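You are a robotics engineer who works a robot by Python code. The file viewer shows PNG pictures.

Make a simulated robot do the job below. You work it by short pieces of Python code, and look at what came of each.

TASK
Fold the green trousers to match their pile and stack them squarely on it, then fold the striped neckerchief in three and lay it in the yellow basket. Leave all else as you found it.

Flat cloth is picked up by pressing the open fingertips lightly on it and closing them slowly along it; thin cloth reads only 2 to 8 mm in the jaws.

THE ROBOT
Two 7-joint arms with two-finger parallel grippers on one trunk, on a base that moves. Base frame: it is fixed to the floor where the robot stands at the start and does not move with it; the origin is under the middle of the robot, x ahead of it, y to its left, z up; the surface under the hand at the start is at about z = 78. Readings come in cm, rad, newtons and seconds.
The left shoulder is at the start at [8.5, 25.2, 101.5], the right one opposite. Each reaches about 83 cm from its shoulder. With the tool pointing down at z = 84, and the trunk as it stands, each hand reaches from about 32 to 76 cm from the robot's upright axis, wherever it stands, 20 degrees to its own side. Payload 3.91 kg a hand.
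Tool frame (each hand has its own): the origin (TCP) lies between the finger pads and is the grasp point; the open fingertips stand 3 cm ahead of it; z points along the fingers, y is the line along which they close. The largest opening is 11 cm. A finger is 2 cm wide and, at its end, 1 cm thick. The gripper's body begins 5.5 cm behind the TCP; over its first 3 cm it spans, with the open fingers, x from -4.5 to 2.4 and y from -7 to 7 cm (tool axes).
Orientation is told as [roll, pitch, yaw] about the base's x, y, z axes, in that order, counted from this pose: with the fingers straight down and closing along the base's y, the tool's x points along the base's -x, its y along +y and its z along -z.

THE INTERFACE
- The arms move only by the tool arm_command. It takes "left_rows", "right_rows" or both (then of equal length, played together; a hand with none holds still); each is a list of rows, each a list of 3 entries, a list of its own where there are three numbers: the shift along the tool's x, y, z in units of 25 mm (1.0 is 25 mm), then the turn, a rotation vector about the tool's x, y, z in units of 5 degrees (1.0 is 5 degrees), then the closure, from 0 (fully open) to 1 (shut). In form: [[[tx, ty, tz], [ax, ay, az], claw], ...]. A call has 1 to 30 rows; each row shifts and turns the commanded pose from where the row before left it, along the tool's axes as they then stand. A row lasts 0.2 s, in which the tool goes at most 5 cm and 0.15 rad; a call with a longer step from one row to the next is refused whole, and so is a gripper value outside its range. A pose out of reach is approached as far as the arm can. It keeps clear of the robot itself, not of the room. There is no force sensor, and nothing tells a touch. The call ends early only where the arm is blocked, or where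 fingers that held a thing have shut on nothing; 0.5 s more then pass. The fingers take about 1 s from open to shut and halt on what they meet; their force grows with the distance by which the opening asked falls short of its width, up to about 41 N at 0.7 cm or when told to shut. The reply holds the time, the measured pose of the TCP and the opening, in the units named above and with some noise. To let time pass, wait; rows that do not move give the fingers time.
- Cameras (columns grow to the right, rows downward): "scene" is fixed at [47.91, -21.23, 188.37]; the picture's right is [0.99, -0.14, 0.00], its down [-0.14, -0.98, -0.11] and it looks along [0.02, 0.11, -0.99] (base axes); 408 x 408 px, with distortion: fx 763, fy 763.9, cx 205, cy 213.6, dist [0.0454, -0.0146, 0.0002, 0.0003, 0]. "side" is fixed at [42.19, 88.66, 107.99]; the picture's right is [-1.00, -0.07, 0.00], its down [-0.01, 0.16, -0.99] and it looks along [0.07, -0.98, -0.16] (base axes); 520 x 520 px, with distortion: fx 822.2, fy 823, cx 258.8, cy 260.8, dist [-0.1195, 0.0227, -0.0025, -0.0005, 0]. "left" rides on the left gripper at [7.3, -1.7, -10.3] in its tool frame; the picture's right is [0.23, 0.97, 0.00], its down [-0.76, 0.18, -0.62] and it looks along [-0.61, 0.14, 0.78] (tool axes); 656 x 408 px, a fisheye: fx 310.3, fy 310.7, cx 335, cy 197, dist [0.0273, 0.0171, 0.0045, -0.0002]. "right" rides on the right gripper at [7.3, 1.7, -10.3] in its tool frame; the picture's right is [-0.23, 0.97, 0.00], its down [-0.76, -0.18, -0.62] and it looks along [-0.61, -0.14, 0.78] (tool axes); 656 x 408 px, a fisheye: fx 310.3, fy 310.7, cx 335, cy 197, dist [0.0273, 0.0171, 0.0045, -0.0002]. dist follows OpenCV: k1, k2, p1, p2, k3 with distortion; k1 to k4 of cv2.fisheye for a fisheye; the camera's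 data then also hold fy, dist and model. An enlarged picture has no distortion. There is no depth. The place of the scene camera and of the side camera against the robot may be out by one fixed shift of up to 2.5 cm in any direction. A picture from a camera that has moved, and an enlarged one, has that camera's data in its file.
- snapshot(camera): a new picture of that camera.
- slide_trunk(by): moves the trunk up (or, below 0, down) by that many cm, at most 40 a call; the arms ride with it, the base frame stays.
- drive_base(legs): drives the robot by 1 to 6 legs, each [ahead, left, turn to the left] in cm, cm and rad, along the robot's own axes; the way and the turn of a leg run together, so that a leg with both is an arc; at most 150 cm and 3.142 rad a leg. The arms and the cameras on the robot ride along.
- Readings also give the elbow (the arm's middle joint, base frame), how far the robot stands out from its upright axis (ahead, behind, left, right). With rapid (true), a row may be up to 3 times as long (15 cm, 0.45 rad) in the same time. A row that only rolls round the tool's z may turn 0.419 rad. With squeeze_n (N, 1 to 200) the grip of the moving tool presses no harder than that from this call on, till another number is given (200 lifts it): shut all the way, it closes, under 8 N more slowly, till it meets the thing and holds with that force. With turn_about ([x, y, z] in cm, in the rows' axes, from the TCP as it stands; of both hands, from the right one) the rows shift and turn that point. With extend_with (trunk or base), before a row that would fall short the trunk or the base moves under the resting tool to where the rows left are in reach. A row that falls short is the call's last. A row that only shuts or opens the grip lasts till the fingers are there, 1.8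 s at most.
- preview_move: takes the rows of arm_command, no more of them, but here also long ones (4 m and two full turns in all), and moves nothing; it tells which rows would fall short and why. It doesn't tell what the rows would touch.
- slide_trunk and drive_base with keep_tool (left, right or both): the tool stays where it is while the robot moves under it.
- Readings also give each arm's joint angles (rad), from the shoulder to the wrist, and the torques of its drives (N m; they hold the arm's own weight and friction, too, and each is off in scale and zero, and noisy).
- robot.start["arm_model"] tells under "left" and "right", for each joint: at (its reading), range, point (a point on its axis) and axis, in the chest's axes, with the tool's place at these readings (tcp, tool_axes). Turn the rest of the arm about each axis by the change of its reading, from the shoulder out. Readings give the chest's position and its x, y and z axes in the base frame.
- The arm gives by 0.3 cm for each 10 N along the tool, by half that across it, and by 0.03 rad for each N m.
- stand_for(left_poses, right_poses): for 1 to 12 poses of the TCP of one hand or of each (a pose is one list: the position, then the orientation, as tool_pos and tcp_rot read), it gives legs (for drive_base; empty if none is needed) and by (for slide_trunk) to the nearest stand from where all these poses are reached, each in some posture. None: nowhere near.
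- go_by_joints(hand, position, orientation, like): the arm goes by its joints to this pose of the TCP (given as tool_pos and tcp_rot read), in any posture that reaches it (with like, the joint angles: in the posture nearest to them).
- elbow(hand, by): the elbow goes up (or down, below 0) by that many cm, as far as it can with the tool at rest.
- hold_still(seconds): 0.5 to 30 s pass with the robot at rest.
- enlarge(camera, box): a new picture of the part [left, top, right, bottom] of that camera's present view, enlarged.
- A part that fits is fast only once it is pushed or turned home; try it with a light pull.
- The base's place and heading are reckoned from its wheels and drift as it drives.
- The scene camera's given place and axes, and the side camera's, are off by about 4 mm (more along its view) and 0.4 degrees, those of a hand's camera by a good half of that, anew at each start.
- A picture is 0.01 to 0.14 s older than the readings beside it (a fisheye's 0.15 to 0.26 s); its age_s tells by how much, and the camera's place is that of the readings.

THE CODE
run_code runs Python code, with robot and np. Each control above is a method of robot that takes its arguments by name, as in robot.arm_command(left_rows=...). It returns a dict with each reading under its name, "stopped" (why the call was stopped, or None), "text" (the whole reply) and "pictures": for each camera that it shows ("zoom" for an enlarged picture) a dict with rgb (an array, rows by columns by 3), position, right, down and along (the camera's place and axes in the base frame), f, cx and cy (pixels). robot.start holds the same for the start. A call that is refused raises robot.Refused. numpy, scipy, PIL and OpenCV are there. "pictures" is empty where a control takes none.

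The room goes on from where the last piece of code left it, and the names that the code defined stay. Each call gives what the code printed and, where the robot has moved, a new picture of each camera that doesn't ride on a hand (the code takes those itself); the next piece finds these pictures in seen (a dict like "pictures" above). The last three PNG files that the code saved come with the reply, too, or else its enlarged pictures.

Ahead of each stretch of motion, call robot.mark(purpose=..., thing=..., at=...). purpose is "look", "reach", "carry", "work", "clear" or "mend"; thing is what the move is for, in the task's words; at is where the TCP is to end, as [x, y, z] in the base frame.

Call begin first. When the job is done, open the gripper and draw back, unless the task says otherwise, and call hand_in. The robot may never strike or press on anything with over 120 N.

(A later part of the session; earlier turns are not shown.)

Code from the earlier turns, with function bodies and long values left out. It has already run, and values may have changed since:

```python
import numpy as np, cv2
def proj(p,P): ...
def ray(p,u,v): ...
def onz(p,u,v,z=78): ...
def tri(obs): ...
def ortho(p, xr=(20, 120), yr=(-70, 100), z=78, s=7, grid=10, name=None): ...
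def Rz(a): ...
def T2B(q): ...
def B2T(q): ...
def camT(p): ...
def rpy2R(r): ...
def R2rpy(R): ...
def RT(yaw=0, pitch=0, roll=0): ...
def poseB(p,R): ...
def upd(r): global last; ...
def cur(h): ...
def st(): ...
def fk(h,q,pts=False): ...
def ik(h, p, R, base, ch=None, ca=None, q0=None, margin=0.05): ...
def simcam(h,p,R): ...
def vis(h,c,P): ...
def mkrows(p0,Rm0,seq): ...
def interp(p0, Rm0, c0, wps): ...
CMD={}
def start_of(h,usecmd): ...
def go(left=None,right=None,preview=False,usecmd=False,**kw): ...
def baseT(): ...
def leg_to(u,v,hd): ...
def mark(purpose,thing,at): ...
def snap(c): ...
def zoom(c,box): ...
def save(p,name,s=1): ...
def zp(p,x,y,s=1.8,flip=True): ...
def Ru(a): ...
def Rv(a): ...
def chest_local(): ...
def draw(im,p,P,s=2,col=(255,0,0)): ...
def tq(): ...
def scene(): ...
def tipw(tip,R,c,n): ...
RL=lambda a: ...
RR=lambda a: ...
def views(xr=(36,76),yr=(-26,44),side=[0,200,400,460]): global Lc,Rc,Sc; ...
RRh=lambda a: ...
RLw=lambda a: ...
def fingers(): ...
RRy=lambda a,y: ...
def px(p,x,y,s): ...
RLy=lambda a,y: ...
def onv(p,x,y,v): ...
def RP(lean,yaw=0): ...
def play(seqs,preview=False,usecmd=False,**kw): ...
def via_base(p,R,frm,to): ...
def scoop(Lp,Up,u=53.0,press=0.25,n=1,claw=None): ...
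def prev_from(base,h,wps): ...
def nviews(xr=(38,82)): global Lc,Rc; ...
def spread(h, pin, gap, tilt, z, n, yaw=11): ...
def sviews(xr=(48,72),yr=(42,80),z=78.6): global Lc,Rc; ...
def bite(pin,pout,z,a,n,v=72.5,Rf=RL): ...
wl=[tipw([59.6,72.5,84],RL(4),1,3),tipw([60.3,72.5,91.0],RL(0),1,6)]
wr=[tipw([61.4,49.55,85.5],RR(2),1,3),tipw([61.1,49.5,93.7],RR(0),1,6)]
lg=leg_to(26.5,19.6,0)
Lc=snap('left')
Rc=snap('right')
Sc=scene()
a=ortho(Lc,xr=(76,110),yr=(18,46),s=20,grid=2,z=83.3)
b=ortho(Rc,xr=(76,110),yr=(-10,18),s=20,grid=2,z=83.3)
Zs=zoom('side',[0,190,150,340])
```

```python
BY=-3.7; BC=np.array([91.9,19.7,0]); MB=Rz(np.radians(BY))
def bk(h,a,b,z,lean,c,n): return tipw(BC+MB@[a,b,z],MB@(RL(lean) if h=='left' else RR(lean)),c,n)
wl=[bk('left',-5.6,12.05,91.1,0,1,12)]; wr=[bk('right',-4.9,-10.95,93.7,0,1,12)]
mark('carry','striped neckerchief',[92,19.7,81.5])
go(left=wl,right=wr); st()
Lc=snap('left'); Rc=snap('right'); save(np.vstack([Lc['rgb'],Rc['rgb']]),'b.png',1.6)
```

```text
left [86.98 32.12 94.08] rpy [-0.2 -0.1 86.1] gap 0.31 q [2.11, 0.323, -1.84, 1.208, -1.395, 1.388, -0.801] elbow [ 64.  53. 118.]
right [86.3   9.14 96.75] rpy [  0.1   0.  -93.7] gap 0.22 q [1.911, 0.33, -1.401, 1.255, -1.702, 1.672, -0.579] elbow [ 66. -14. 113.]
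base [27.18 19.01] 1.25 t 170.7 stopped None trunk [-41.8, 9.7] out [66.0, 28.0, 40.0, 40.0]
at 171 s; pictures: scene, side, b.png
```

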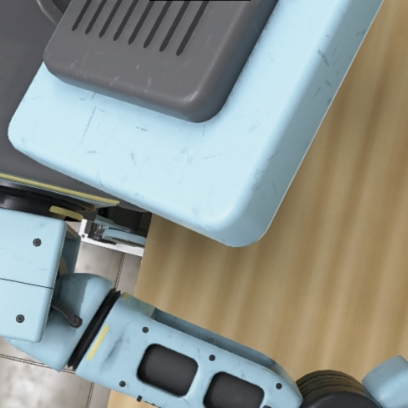

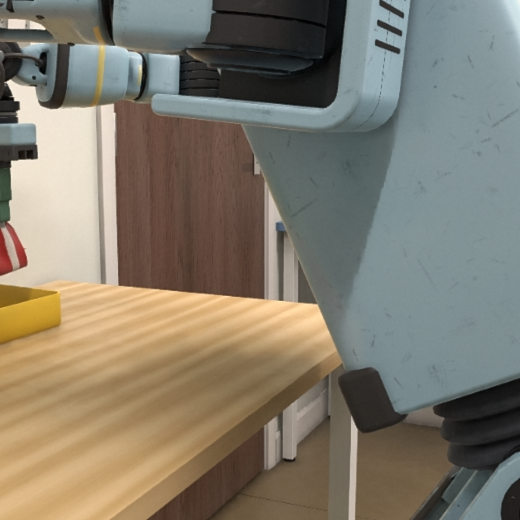

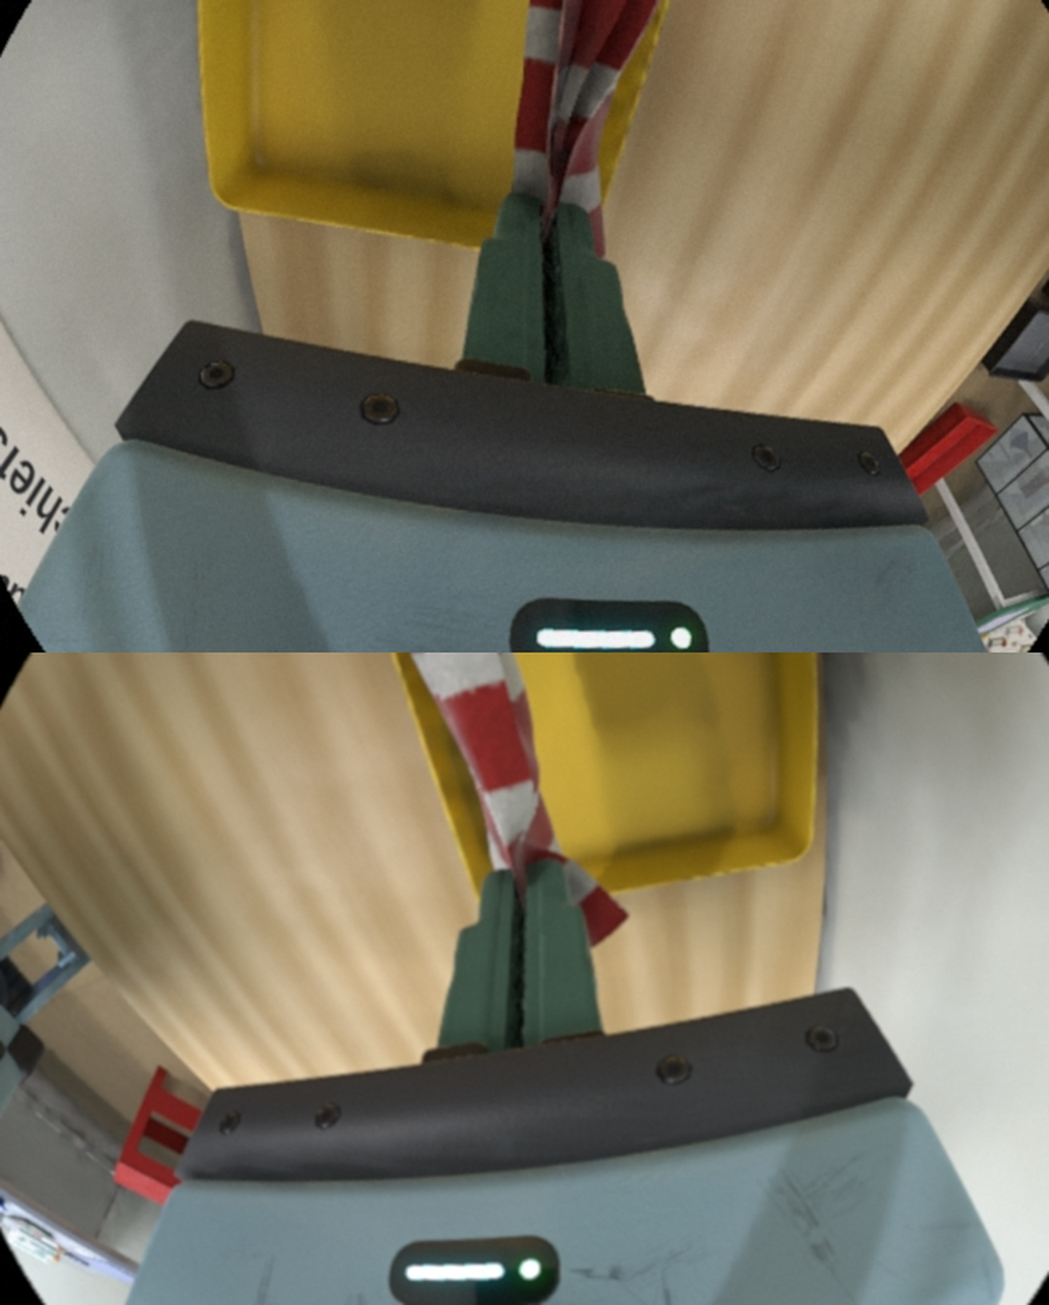

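```python
a=ortho(Lc,xr=(76,108),yr=(18,46),s=20,grid=2,z=83.3); b=ortho(Rc,xr=(76,108),yr=(-6,22),s=20,grid=2,z=83.3); save(np.hstack([a,b]),'a.png')
upd(robot.slide_trunk(by=-6)); CMD.clear(); st()
Lc=snap('left'); Rc=snap('right'); save(np.vstack([Lc['rgb'],Rc['rgb']]),'b.png',1.6)
wl=[bk('left',-4.9,12.05,82.9,1,1,3),bk('left',-3.0,12.05,80.6,3,1,3),bk('left',-1.9,12.05,79.2,4,1,3),bk('left',0.2,12.05,78.3,2,0.6,5),bk('left',5,12.05,79.3,-8,0.7,5)]
wr=[bk('right',-4.0,-10.95,85.4,1,1,3),bk('right',-0.8,-10.85,81.6,2,1,3),bk('right',1.3,-10.85,79.2,3,1,3),bk('right',2.4,-10.85,78.3,2,0.8,5),bk('right',5,-10.85,79.3,-5,0.8,5)]
go(left=wl,right=wr,preview=True)
```

```text
left [87.08 32.08 88.13] rpy [ 0.1  0.  86.4] gap 0.31 q [2.049, 0.37, -1.553, 1.274, -1.614, 1.559, -0.745] elbow [ 65.  54. 108.]
right [86.28  9.1  90.85] rpy [  0.1   0.1 -93.8] gap 0.22 q [1.981, 0.354, -1.358, 1.328, -1.721, 1.707, -0.536] elbow [ 67. -14. 106.]
base [27.17 19.  ] 1.25 t 172.6 stopped None trunk [-35.8, 15.7] out [66.0, 30.0, 41.0, 41.0]
left 19 max step 1.12 max turn 2.0
right 19 max step 1.88 max turn 1.4
every row is in reach
at 173 s; pictures: scene, side, a.png, b.png
```

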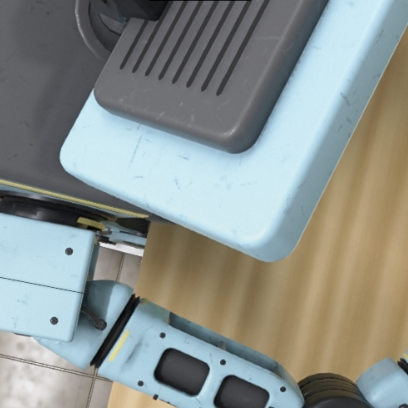

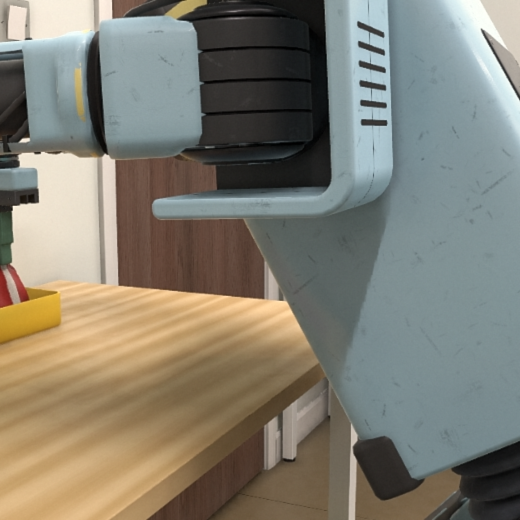

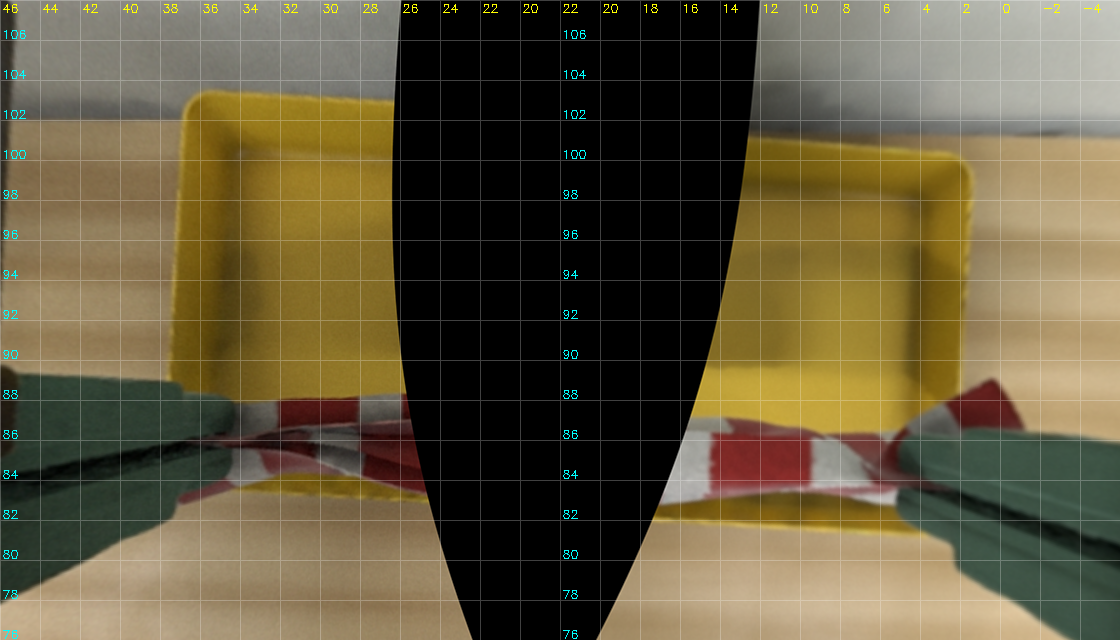

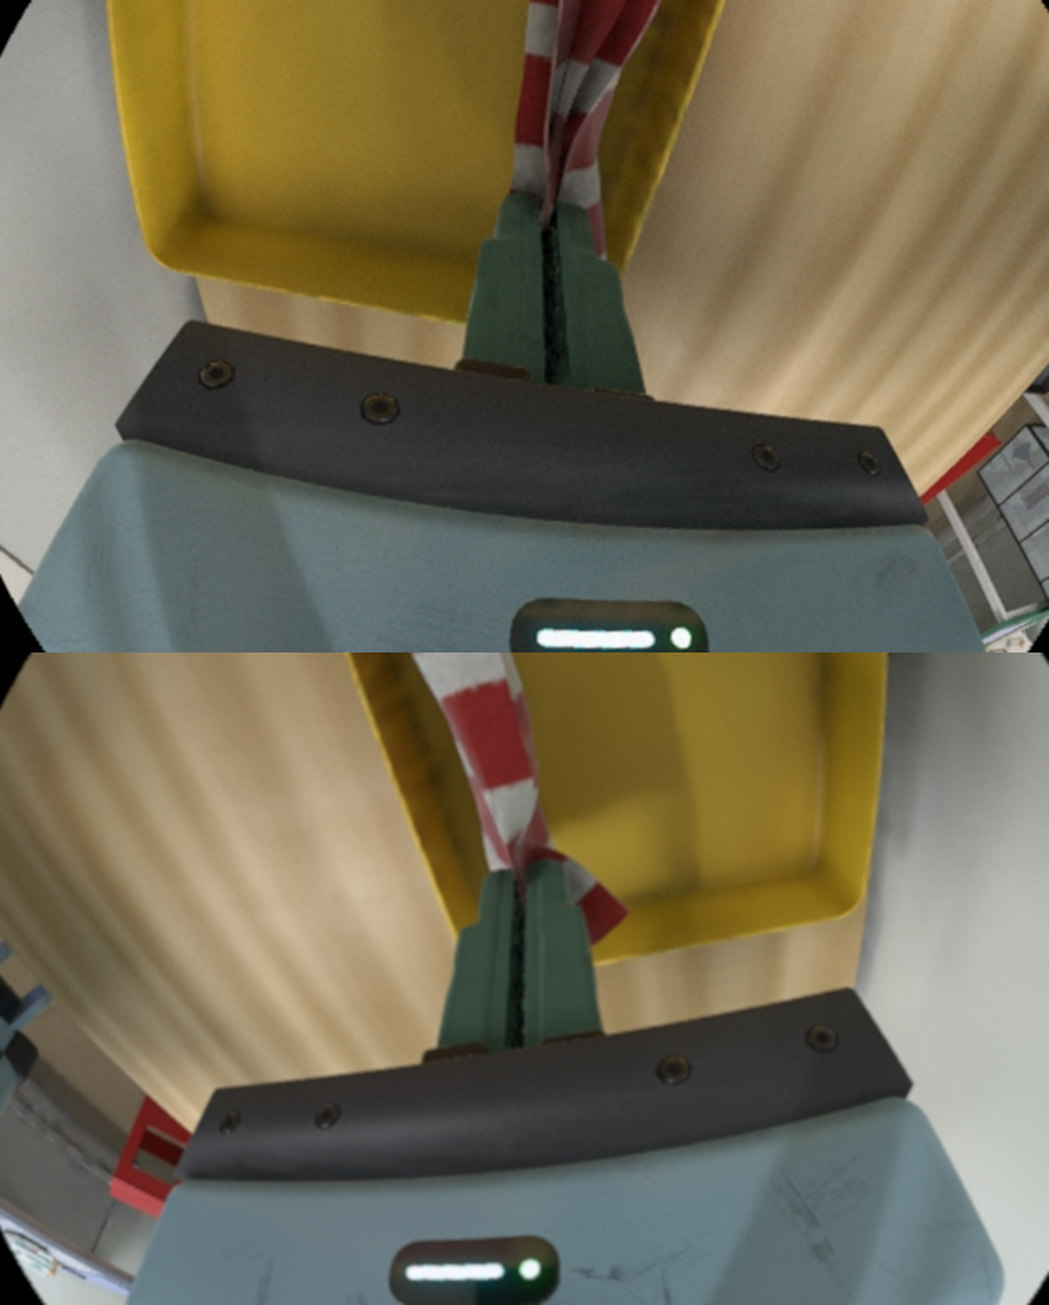

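```python
wl=[bk('left',-5.0,12.05,83.0,1,1,3),bk('left',-3.2,12.05,80.8,3,1,3),bk('left',-1.6,12.05,79.4,5,1,3)]
wr=[bk('right',-4.0,-10.95,85.4,1,1,3),bk('right',-0.9,-10.95,81.8,2,1,3),bk('right',1.5,-10.95,79.4,3,1,3)]
go(left=wl,right=wr); st(); tq()
def bviews(z=78.8):
    global Lc,Rc
    Lc=snap('left'); Rc=snap('right'); save(np.vstack([Lc['rgb'],Rc['rgb']]),'b.png',1.6)
    a=ortho(Lc,xr=(80,106),yr=(20,42),s=26,grid=2,z=z); b=ortho(Rc,xr=(80,106),yr=(-2,20),s=26,grid=2,z=z); save(np.hstack([a,b]),'a.png')
bviews()
```

```text
left [91.29 31.75 82.39] rpy [ 4.6 -0.1 86.3] gap 0.31 q [1.967, 0.166, -1.574, 0.813, -1.606, 1.531, -1.004] elbow [ 67.  47. 105.]
right [92.81  8.65 82.27] rpy [ -3.1   0.1 -93.5] gap 0.22 q [1.908, 0.129, -1.408, 0.747, -1.765, 1.564, -0.887] elbow [ 67.  -7. 103.]
base [27.18 19.01] 1.25 t 175.1 stopped None trunk [-35.8, 15.7] out [72.0, 30.0, 34.0, 34.0]
tqL [21.77, 0.66, 4.68, 2.26, -0.32, 0.02, 0.22] 
tqR [28.76, -0.2, 5.76, -0.21, -0.3, 0.11, 0.1]
at 175 s; pictures: scene, side, b.png, a.png
```

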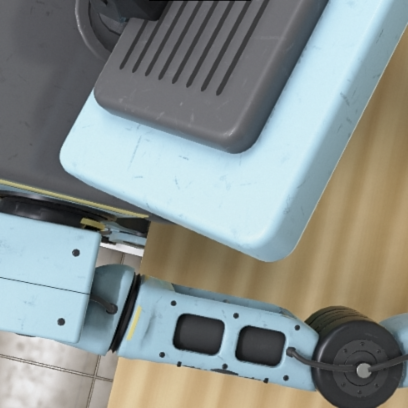

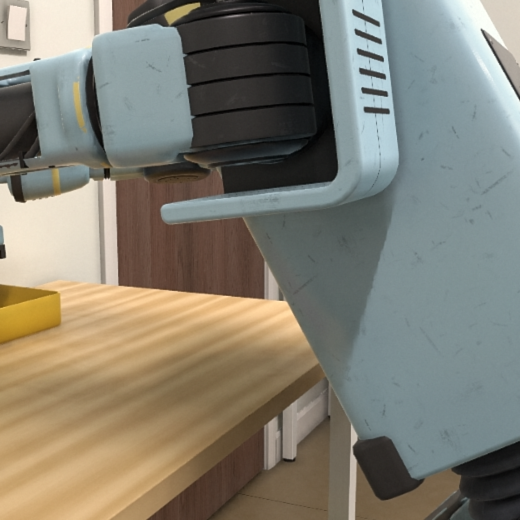

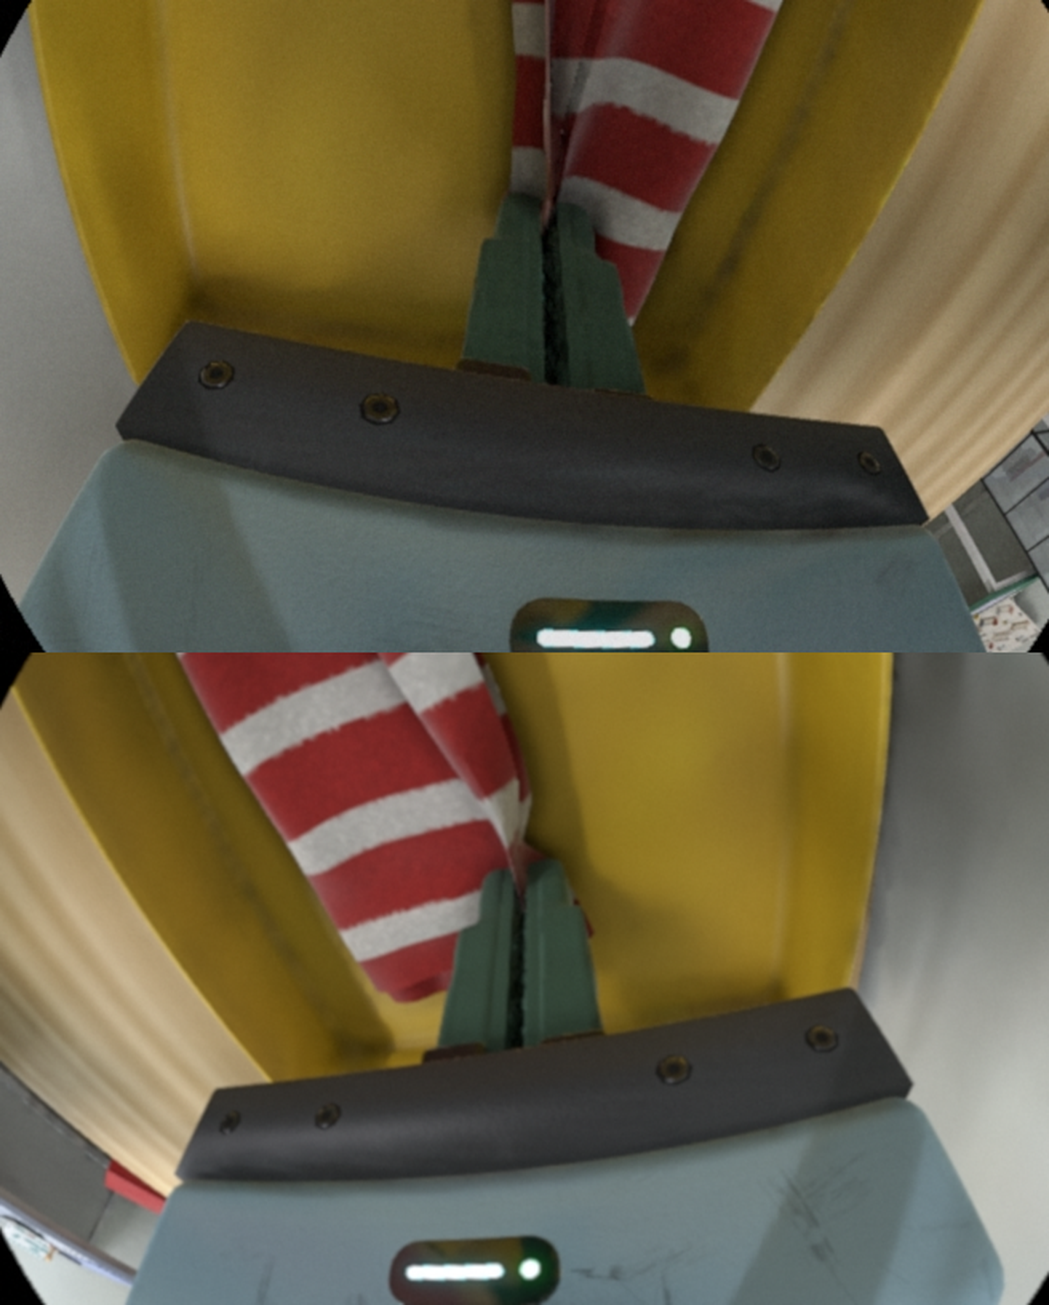

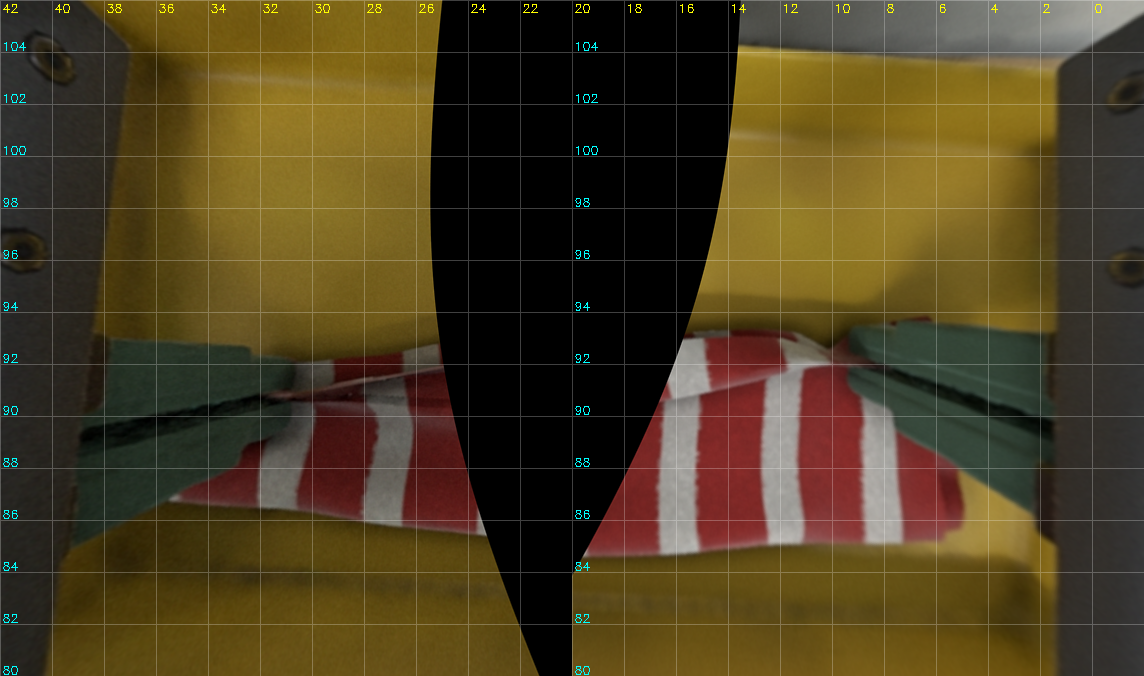

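```python
wl=[bk('left',-1.4,12.05,78.55,5,1,3)]; wr=[bk('right',1.6,-10.95,78.55,3,1,3)]
go(left=wl,right=wr,usecmd=True); st(); tq()
for h in ('left','right'):
    p,R=cur(h); print(h,np.round(p+R@[0,0,3],2),np.round(p-CMD[h][0],2))
fingers()
```

```text
left [91.47 31.74 81.82] rpy [ 4.5 -0.1 86.3] gap 0.31 q [1.958, 0.15, -1.576, 0.782, -1.609, 1.522, -1.019] elbow [ 66.  47. 105.]
right [92.84  8.68 81.66] rpy [ -3.1   0.1 -93.6] gap 0.22 q [1.899, 0.119, -1.412, 0.723, -1.768, 1.552, -0.899] elbow [ 67.  -7. 103.]
base [27.17 19.  ] 1.25 t 175.9 stopped None trunk [-35.8, 15.7] out [72.0, 30.0, 34.0, 34.0]
tqL [19.59, -0.18, 3.67, 1.9, -0.32, -0.14, 0.17] 
tqR [25.86, -0.41, 4.89, -0.68, -0.38, 0.02, 0.14]
left [91.24 31.76 78.83] [-0.07 -0.06  0.28]
right [92.68  8.7  78.66] [-0.11  0.02  0.11]
at 176 s; pictures: scene, side, a.png
```

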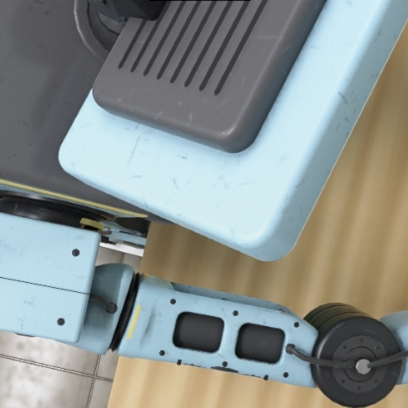

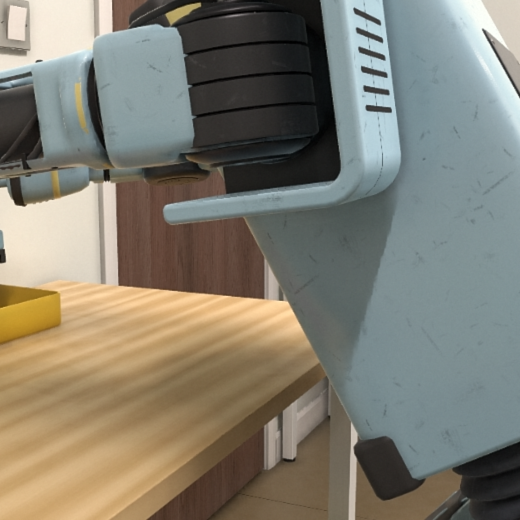

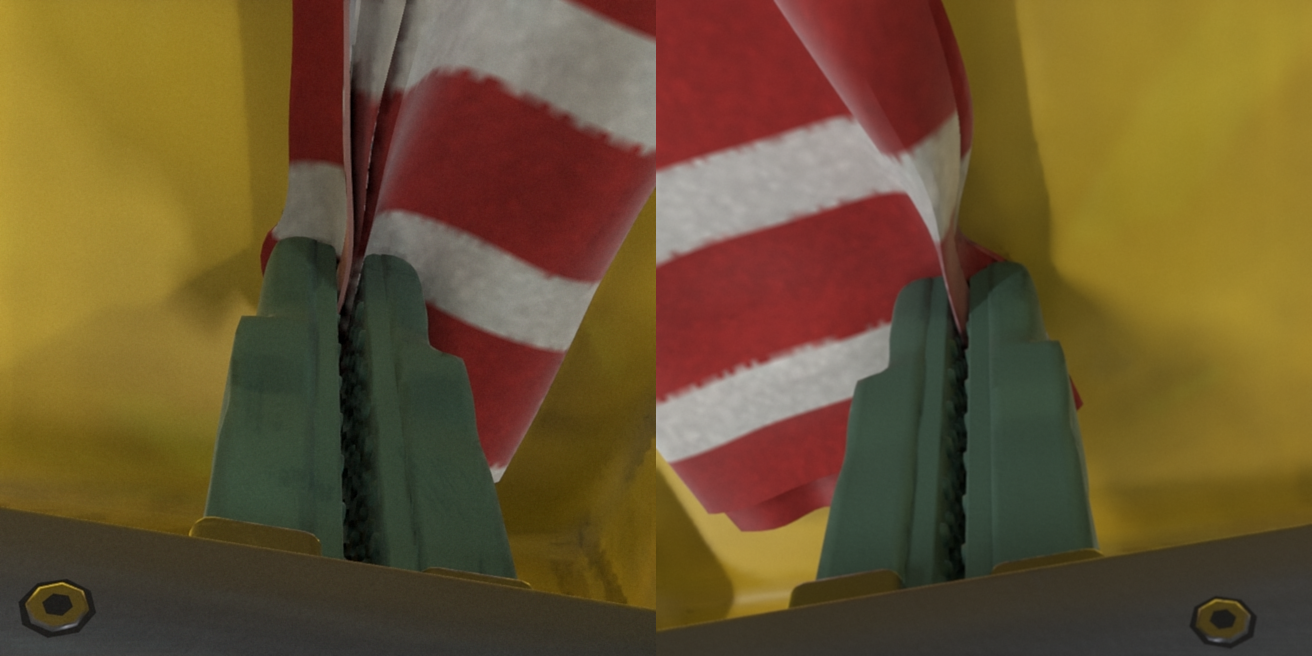

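```python
mark('clear','striped neckerchief',[95,19.7,83])
wl=[bk('left',-1.35,12.05,78.6,5,1-0.4/11,2),bk('left',0.55,12.05,78.6,2.5,1-4.2/11,8)]
wr=[bk('right',1.65,-10.95,78.5,3,1-0.35/11,2),bk('right',2.85,-10.95,78.5,2.5,1-2.7/11,8)]
go(left=wl,right=wr,usecmd=True); st(); tq(); bviews()
Z1=zoom('left',[230,0,470,240]); Z2=zoom('right',[200,0,440,240]); save((255*(np.hstack([Z1['rgb'],Z2['rgb']])/255.)**0.75).astype(np.uint8),'c.png')
```

```text
left [93.33 31.72 81.78] rpy [ 2.3  0.  86.1] gap 4.15 q [1.962, 0.096, -1.576, 0.656, -1.623, 1.487, -1.093] elbow [ 67.  45. 105.]
right [94.09  8.61 81.4 ] rpy [ -2.8   0.1 -93.6] gap 2.7 q [1.911, 0.056, -1.412, 0.578, -1.768, 1.532, -0.976] elbow [ 67.  -4. 103.]
base [27.18 19.01] 1.25 t 178.7 stopped None trunk [-35.8, 15.7] out [74.0, 30.0, 32.0, 31.0]
tqL [20.79, -0.29, 3.48, 2.57, -0.17, -0.22, 0.16] 
tqR [28.5, -1.04, 4.43, 0.4, -0.01, 0.02, 0.16]
at 179 s; pictures: scene, side, b.png, a.png, c.png
```

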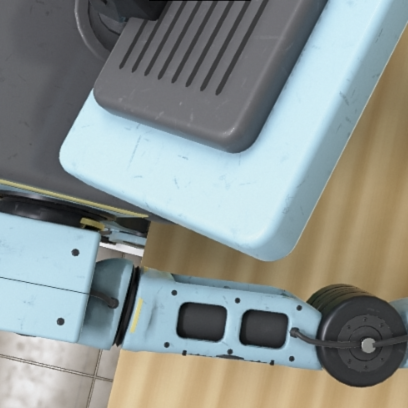

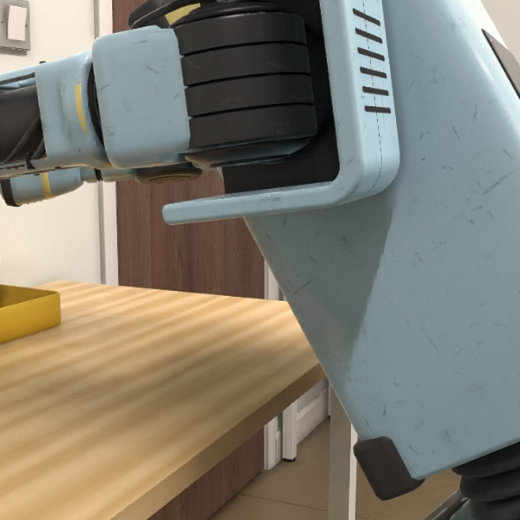

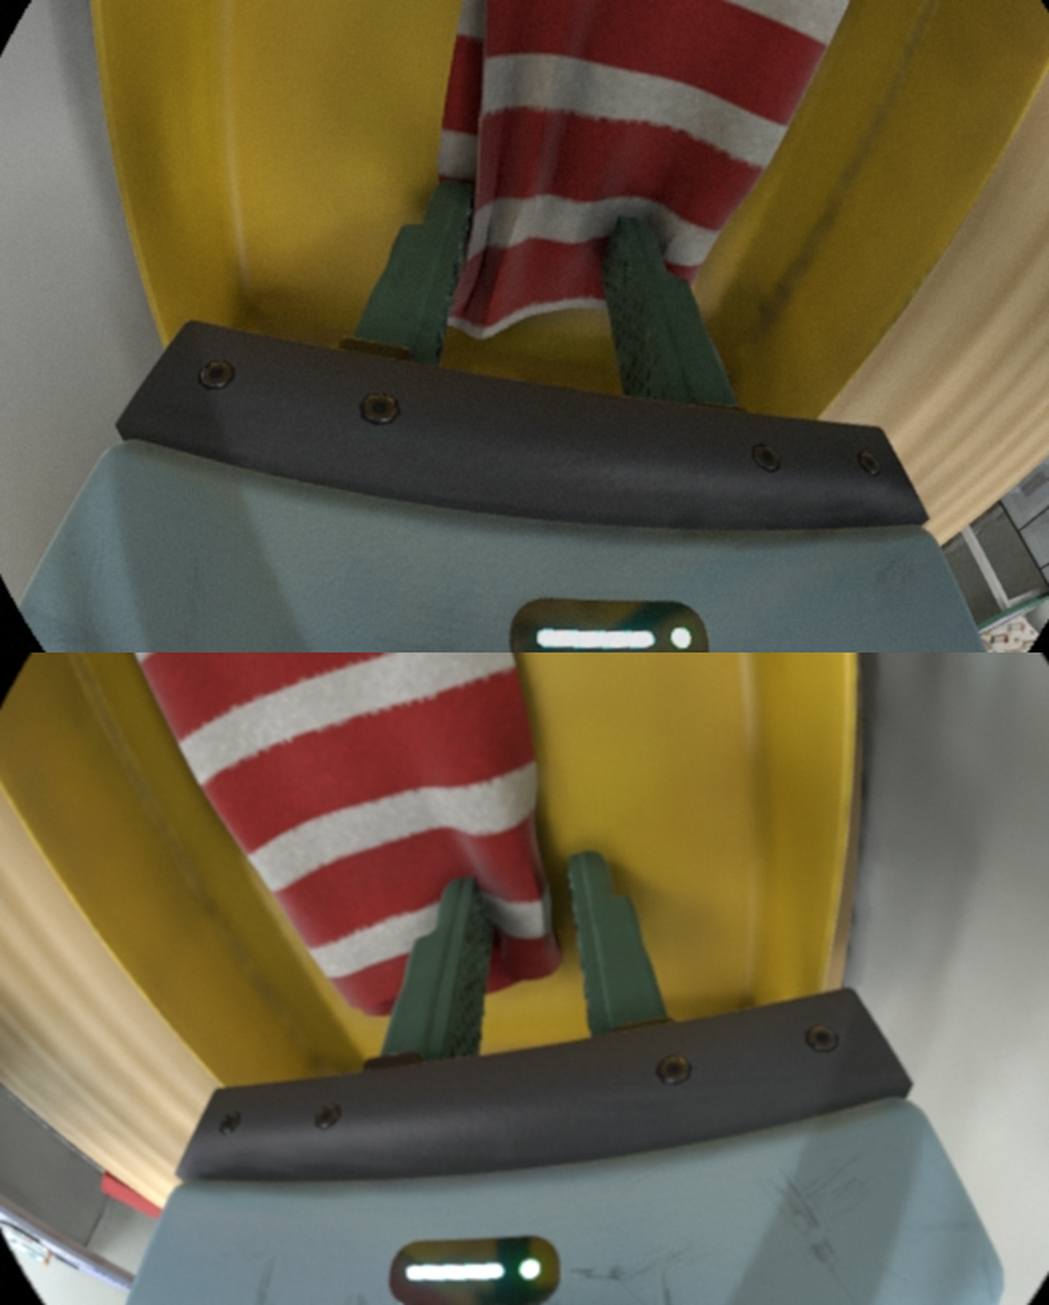

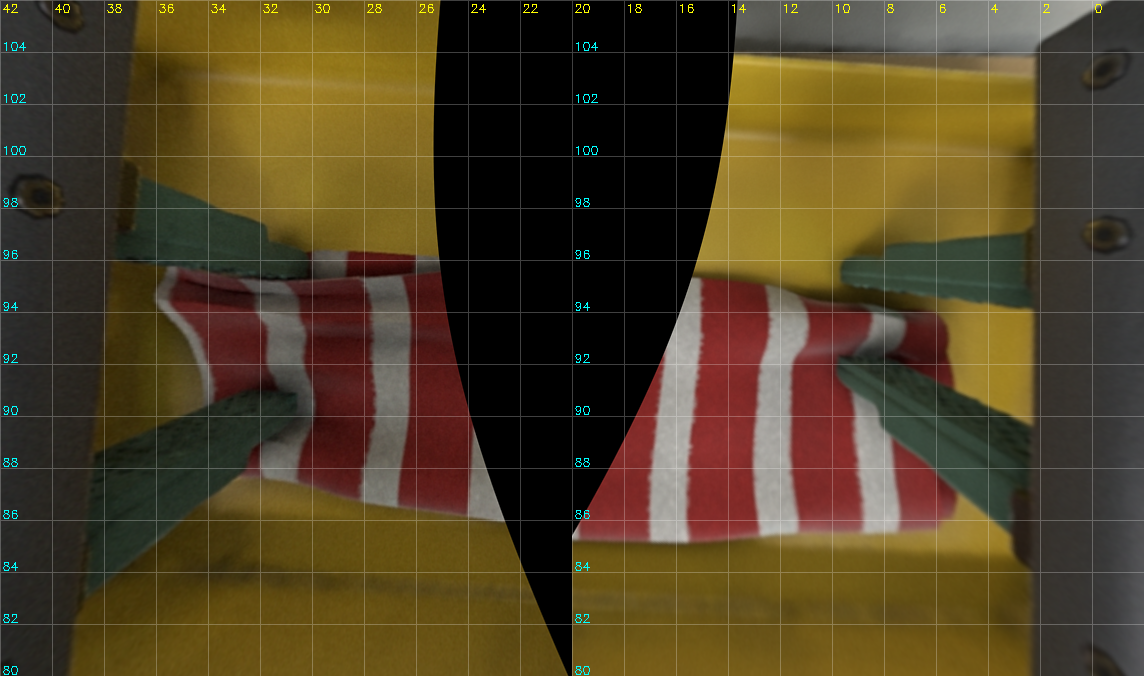

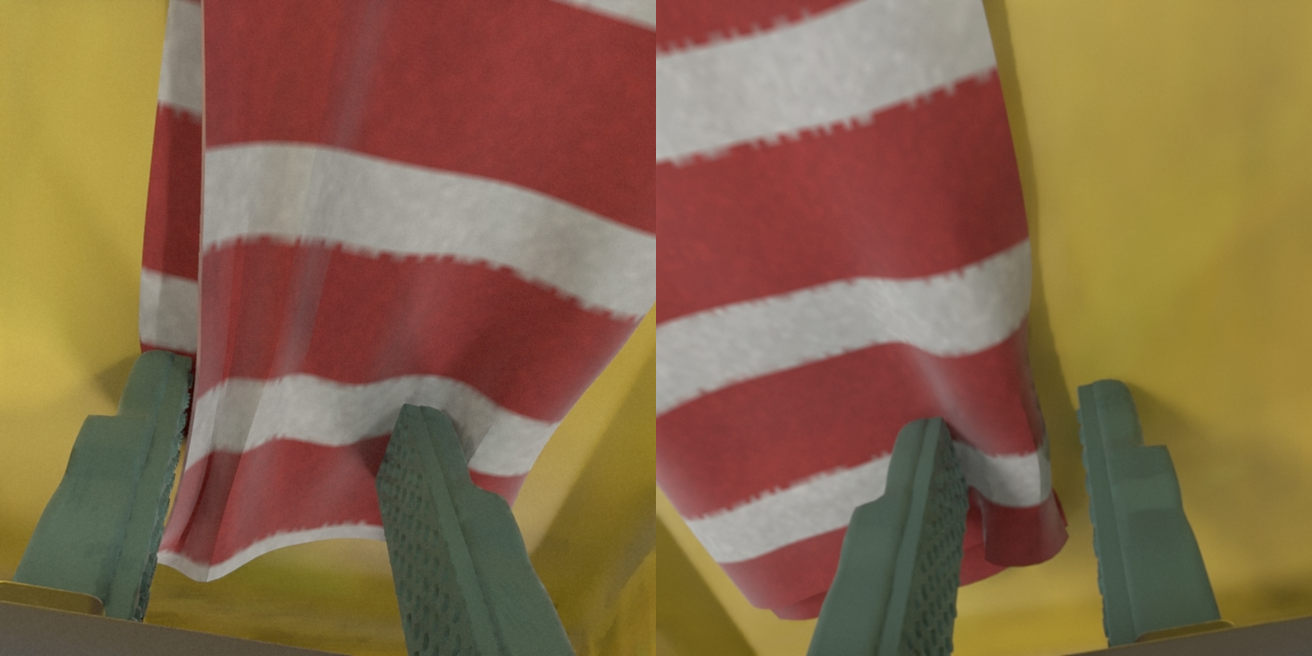

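```python
wl=[bk('left',0.7,12.05,79.45,0,1-4.2/11,2),bk('left',2.9,12.05,79.4,-4,1-3.2/11,3),bk('left',4.9,12.05,79.45,-9,1-2.2/11,3),bk('left',5.0,12.05,82.5,-10,1-2.4/11,3)]
wr=[bk('right',2.9,-10.95,79.15,0,1-2.7/11,2),bk('right',4.4,-10.95,79.1,-4,1-2.4/11,3),bk('right',6.0,-10.95,79.15,-9,1-2.0/11,3),bk('right',6.0,-10.95,82.5,-10,1-2.4/11,3)]
go(left=wl,right=wr,usecmd=True); st(); bviews()
Z1=zoom('left',[260,0,500,240]); Z2=zoom('right',[170,0,410,240]); save((255*(np.hstack([Z1['rgb'],Z2['rgb']])/255.)**0.75).astype(np.uint8),'c.png')
```

```text
left [97.15 31.44 85.46] rpy [-9.8  0.  86.2] gap 2.48 q [2.018, 0.129, -1.578, 0.731, -1.7, 1.351, -1.037] elbow [ 67.  46. 107.]
right [96.63  8.37 85.3 ] rpy [ 10.    0.2 -93.7] gap 2.42 q [1.958, 0.168, -1.436, 0.829, -1.862, 1.426, -0.827] elbow [ 67.  -8. 105.]
base [27.18 19.01] 1.25 t 181.4 stopped None trunk [-35.8, 15.7] out [75.0, 30.0, 33.0, 35.0]
at 181 s; pictures: scene, side, b.png, a.png, c.png
```

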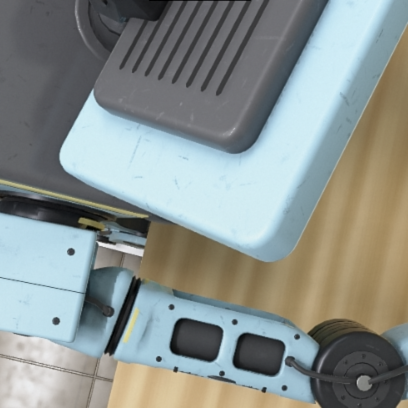

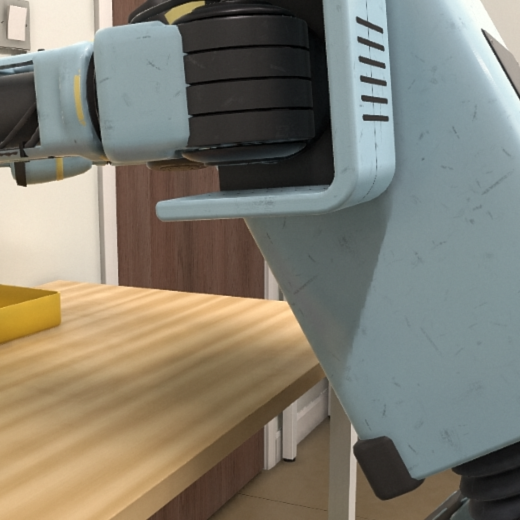

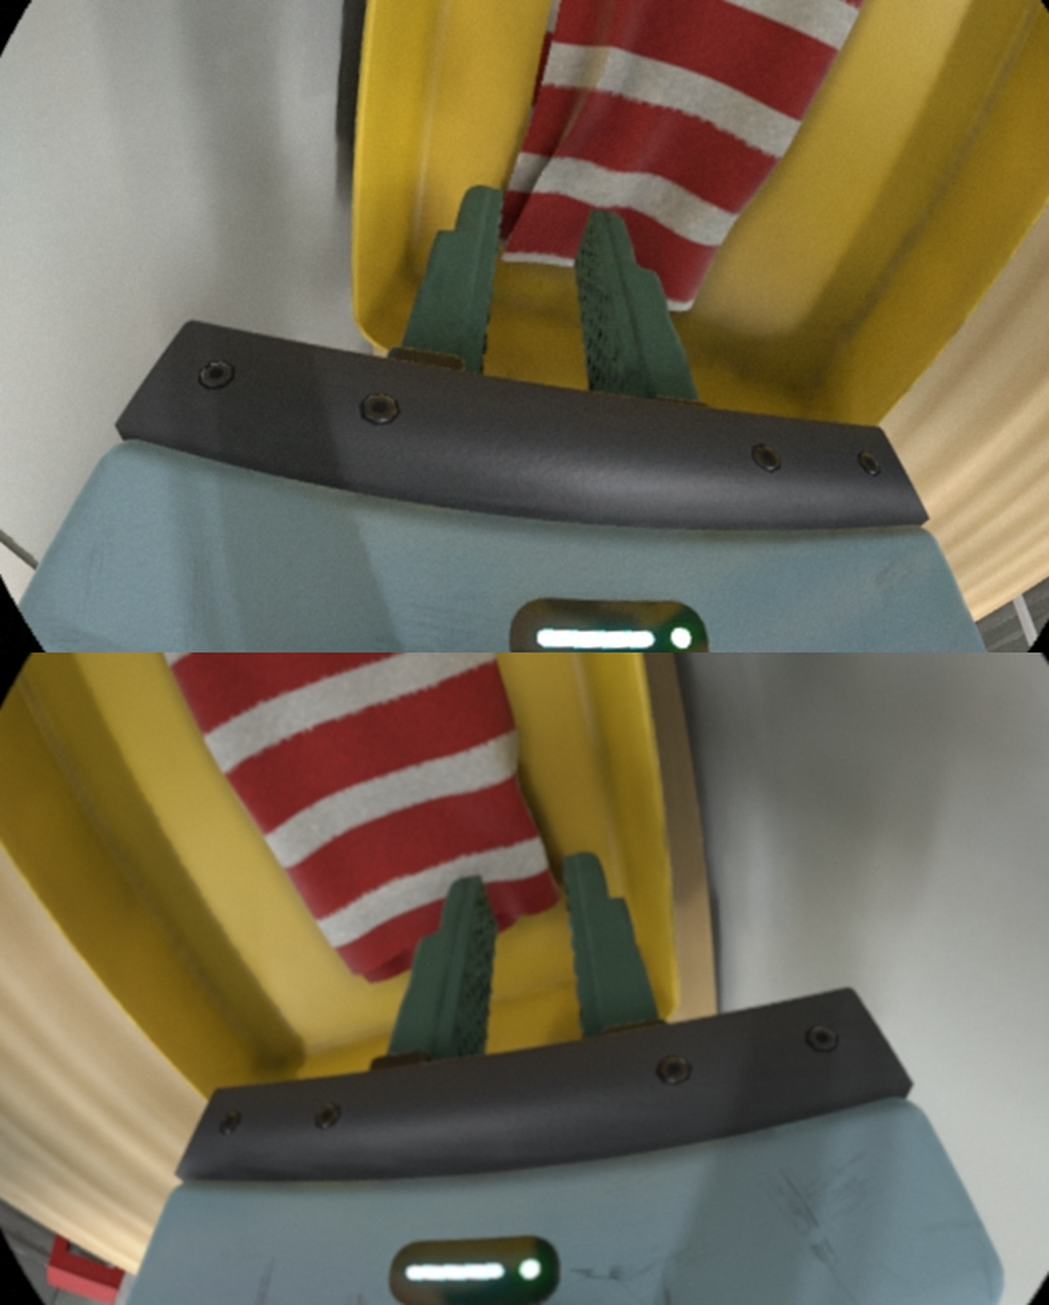

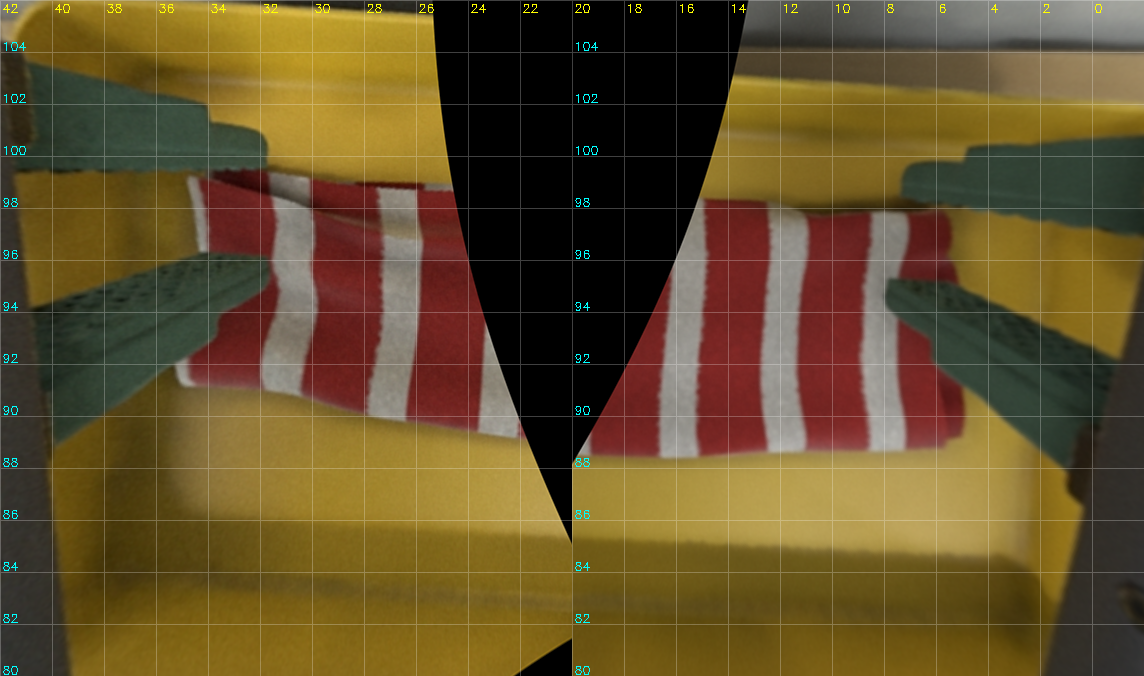

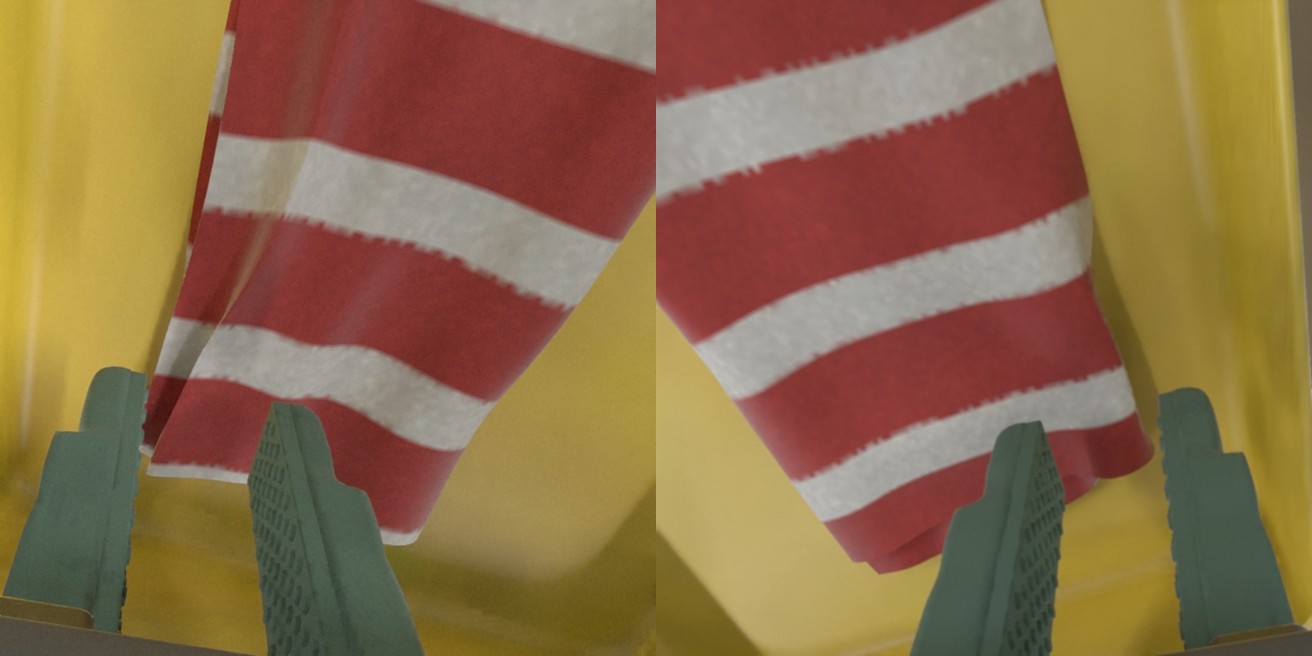

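```python
Z1=zoom('left',[295,75,455,205]); Z2=zoom('right',[205,75,365,215])
save((255*(Z1['rgb']/255.)**0.7).astype(np.uint8),'a.png',1.6); save((255*(Z2['rgb']/255.)**0.7).astype(np.uint8),'b.png',1.6)
Z3=zoom('left',[295,90,375,170]); save((255*(Z3['rgb']/255.)**0.6).astype(np.uint8),'c.png',1.4)
print(np.round(Z1['position'],1),np.round(Z2['position'],1))
```

```text
[96.6 24.1 95.9] [96.9 15.6 95.7]
at 181 s; pictures: a.png, b.png, c.png
```

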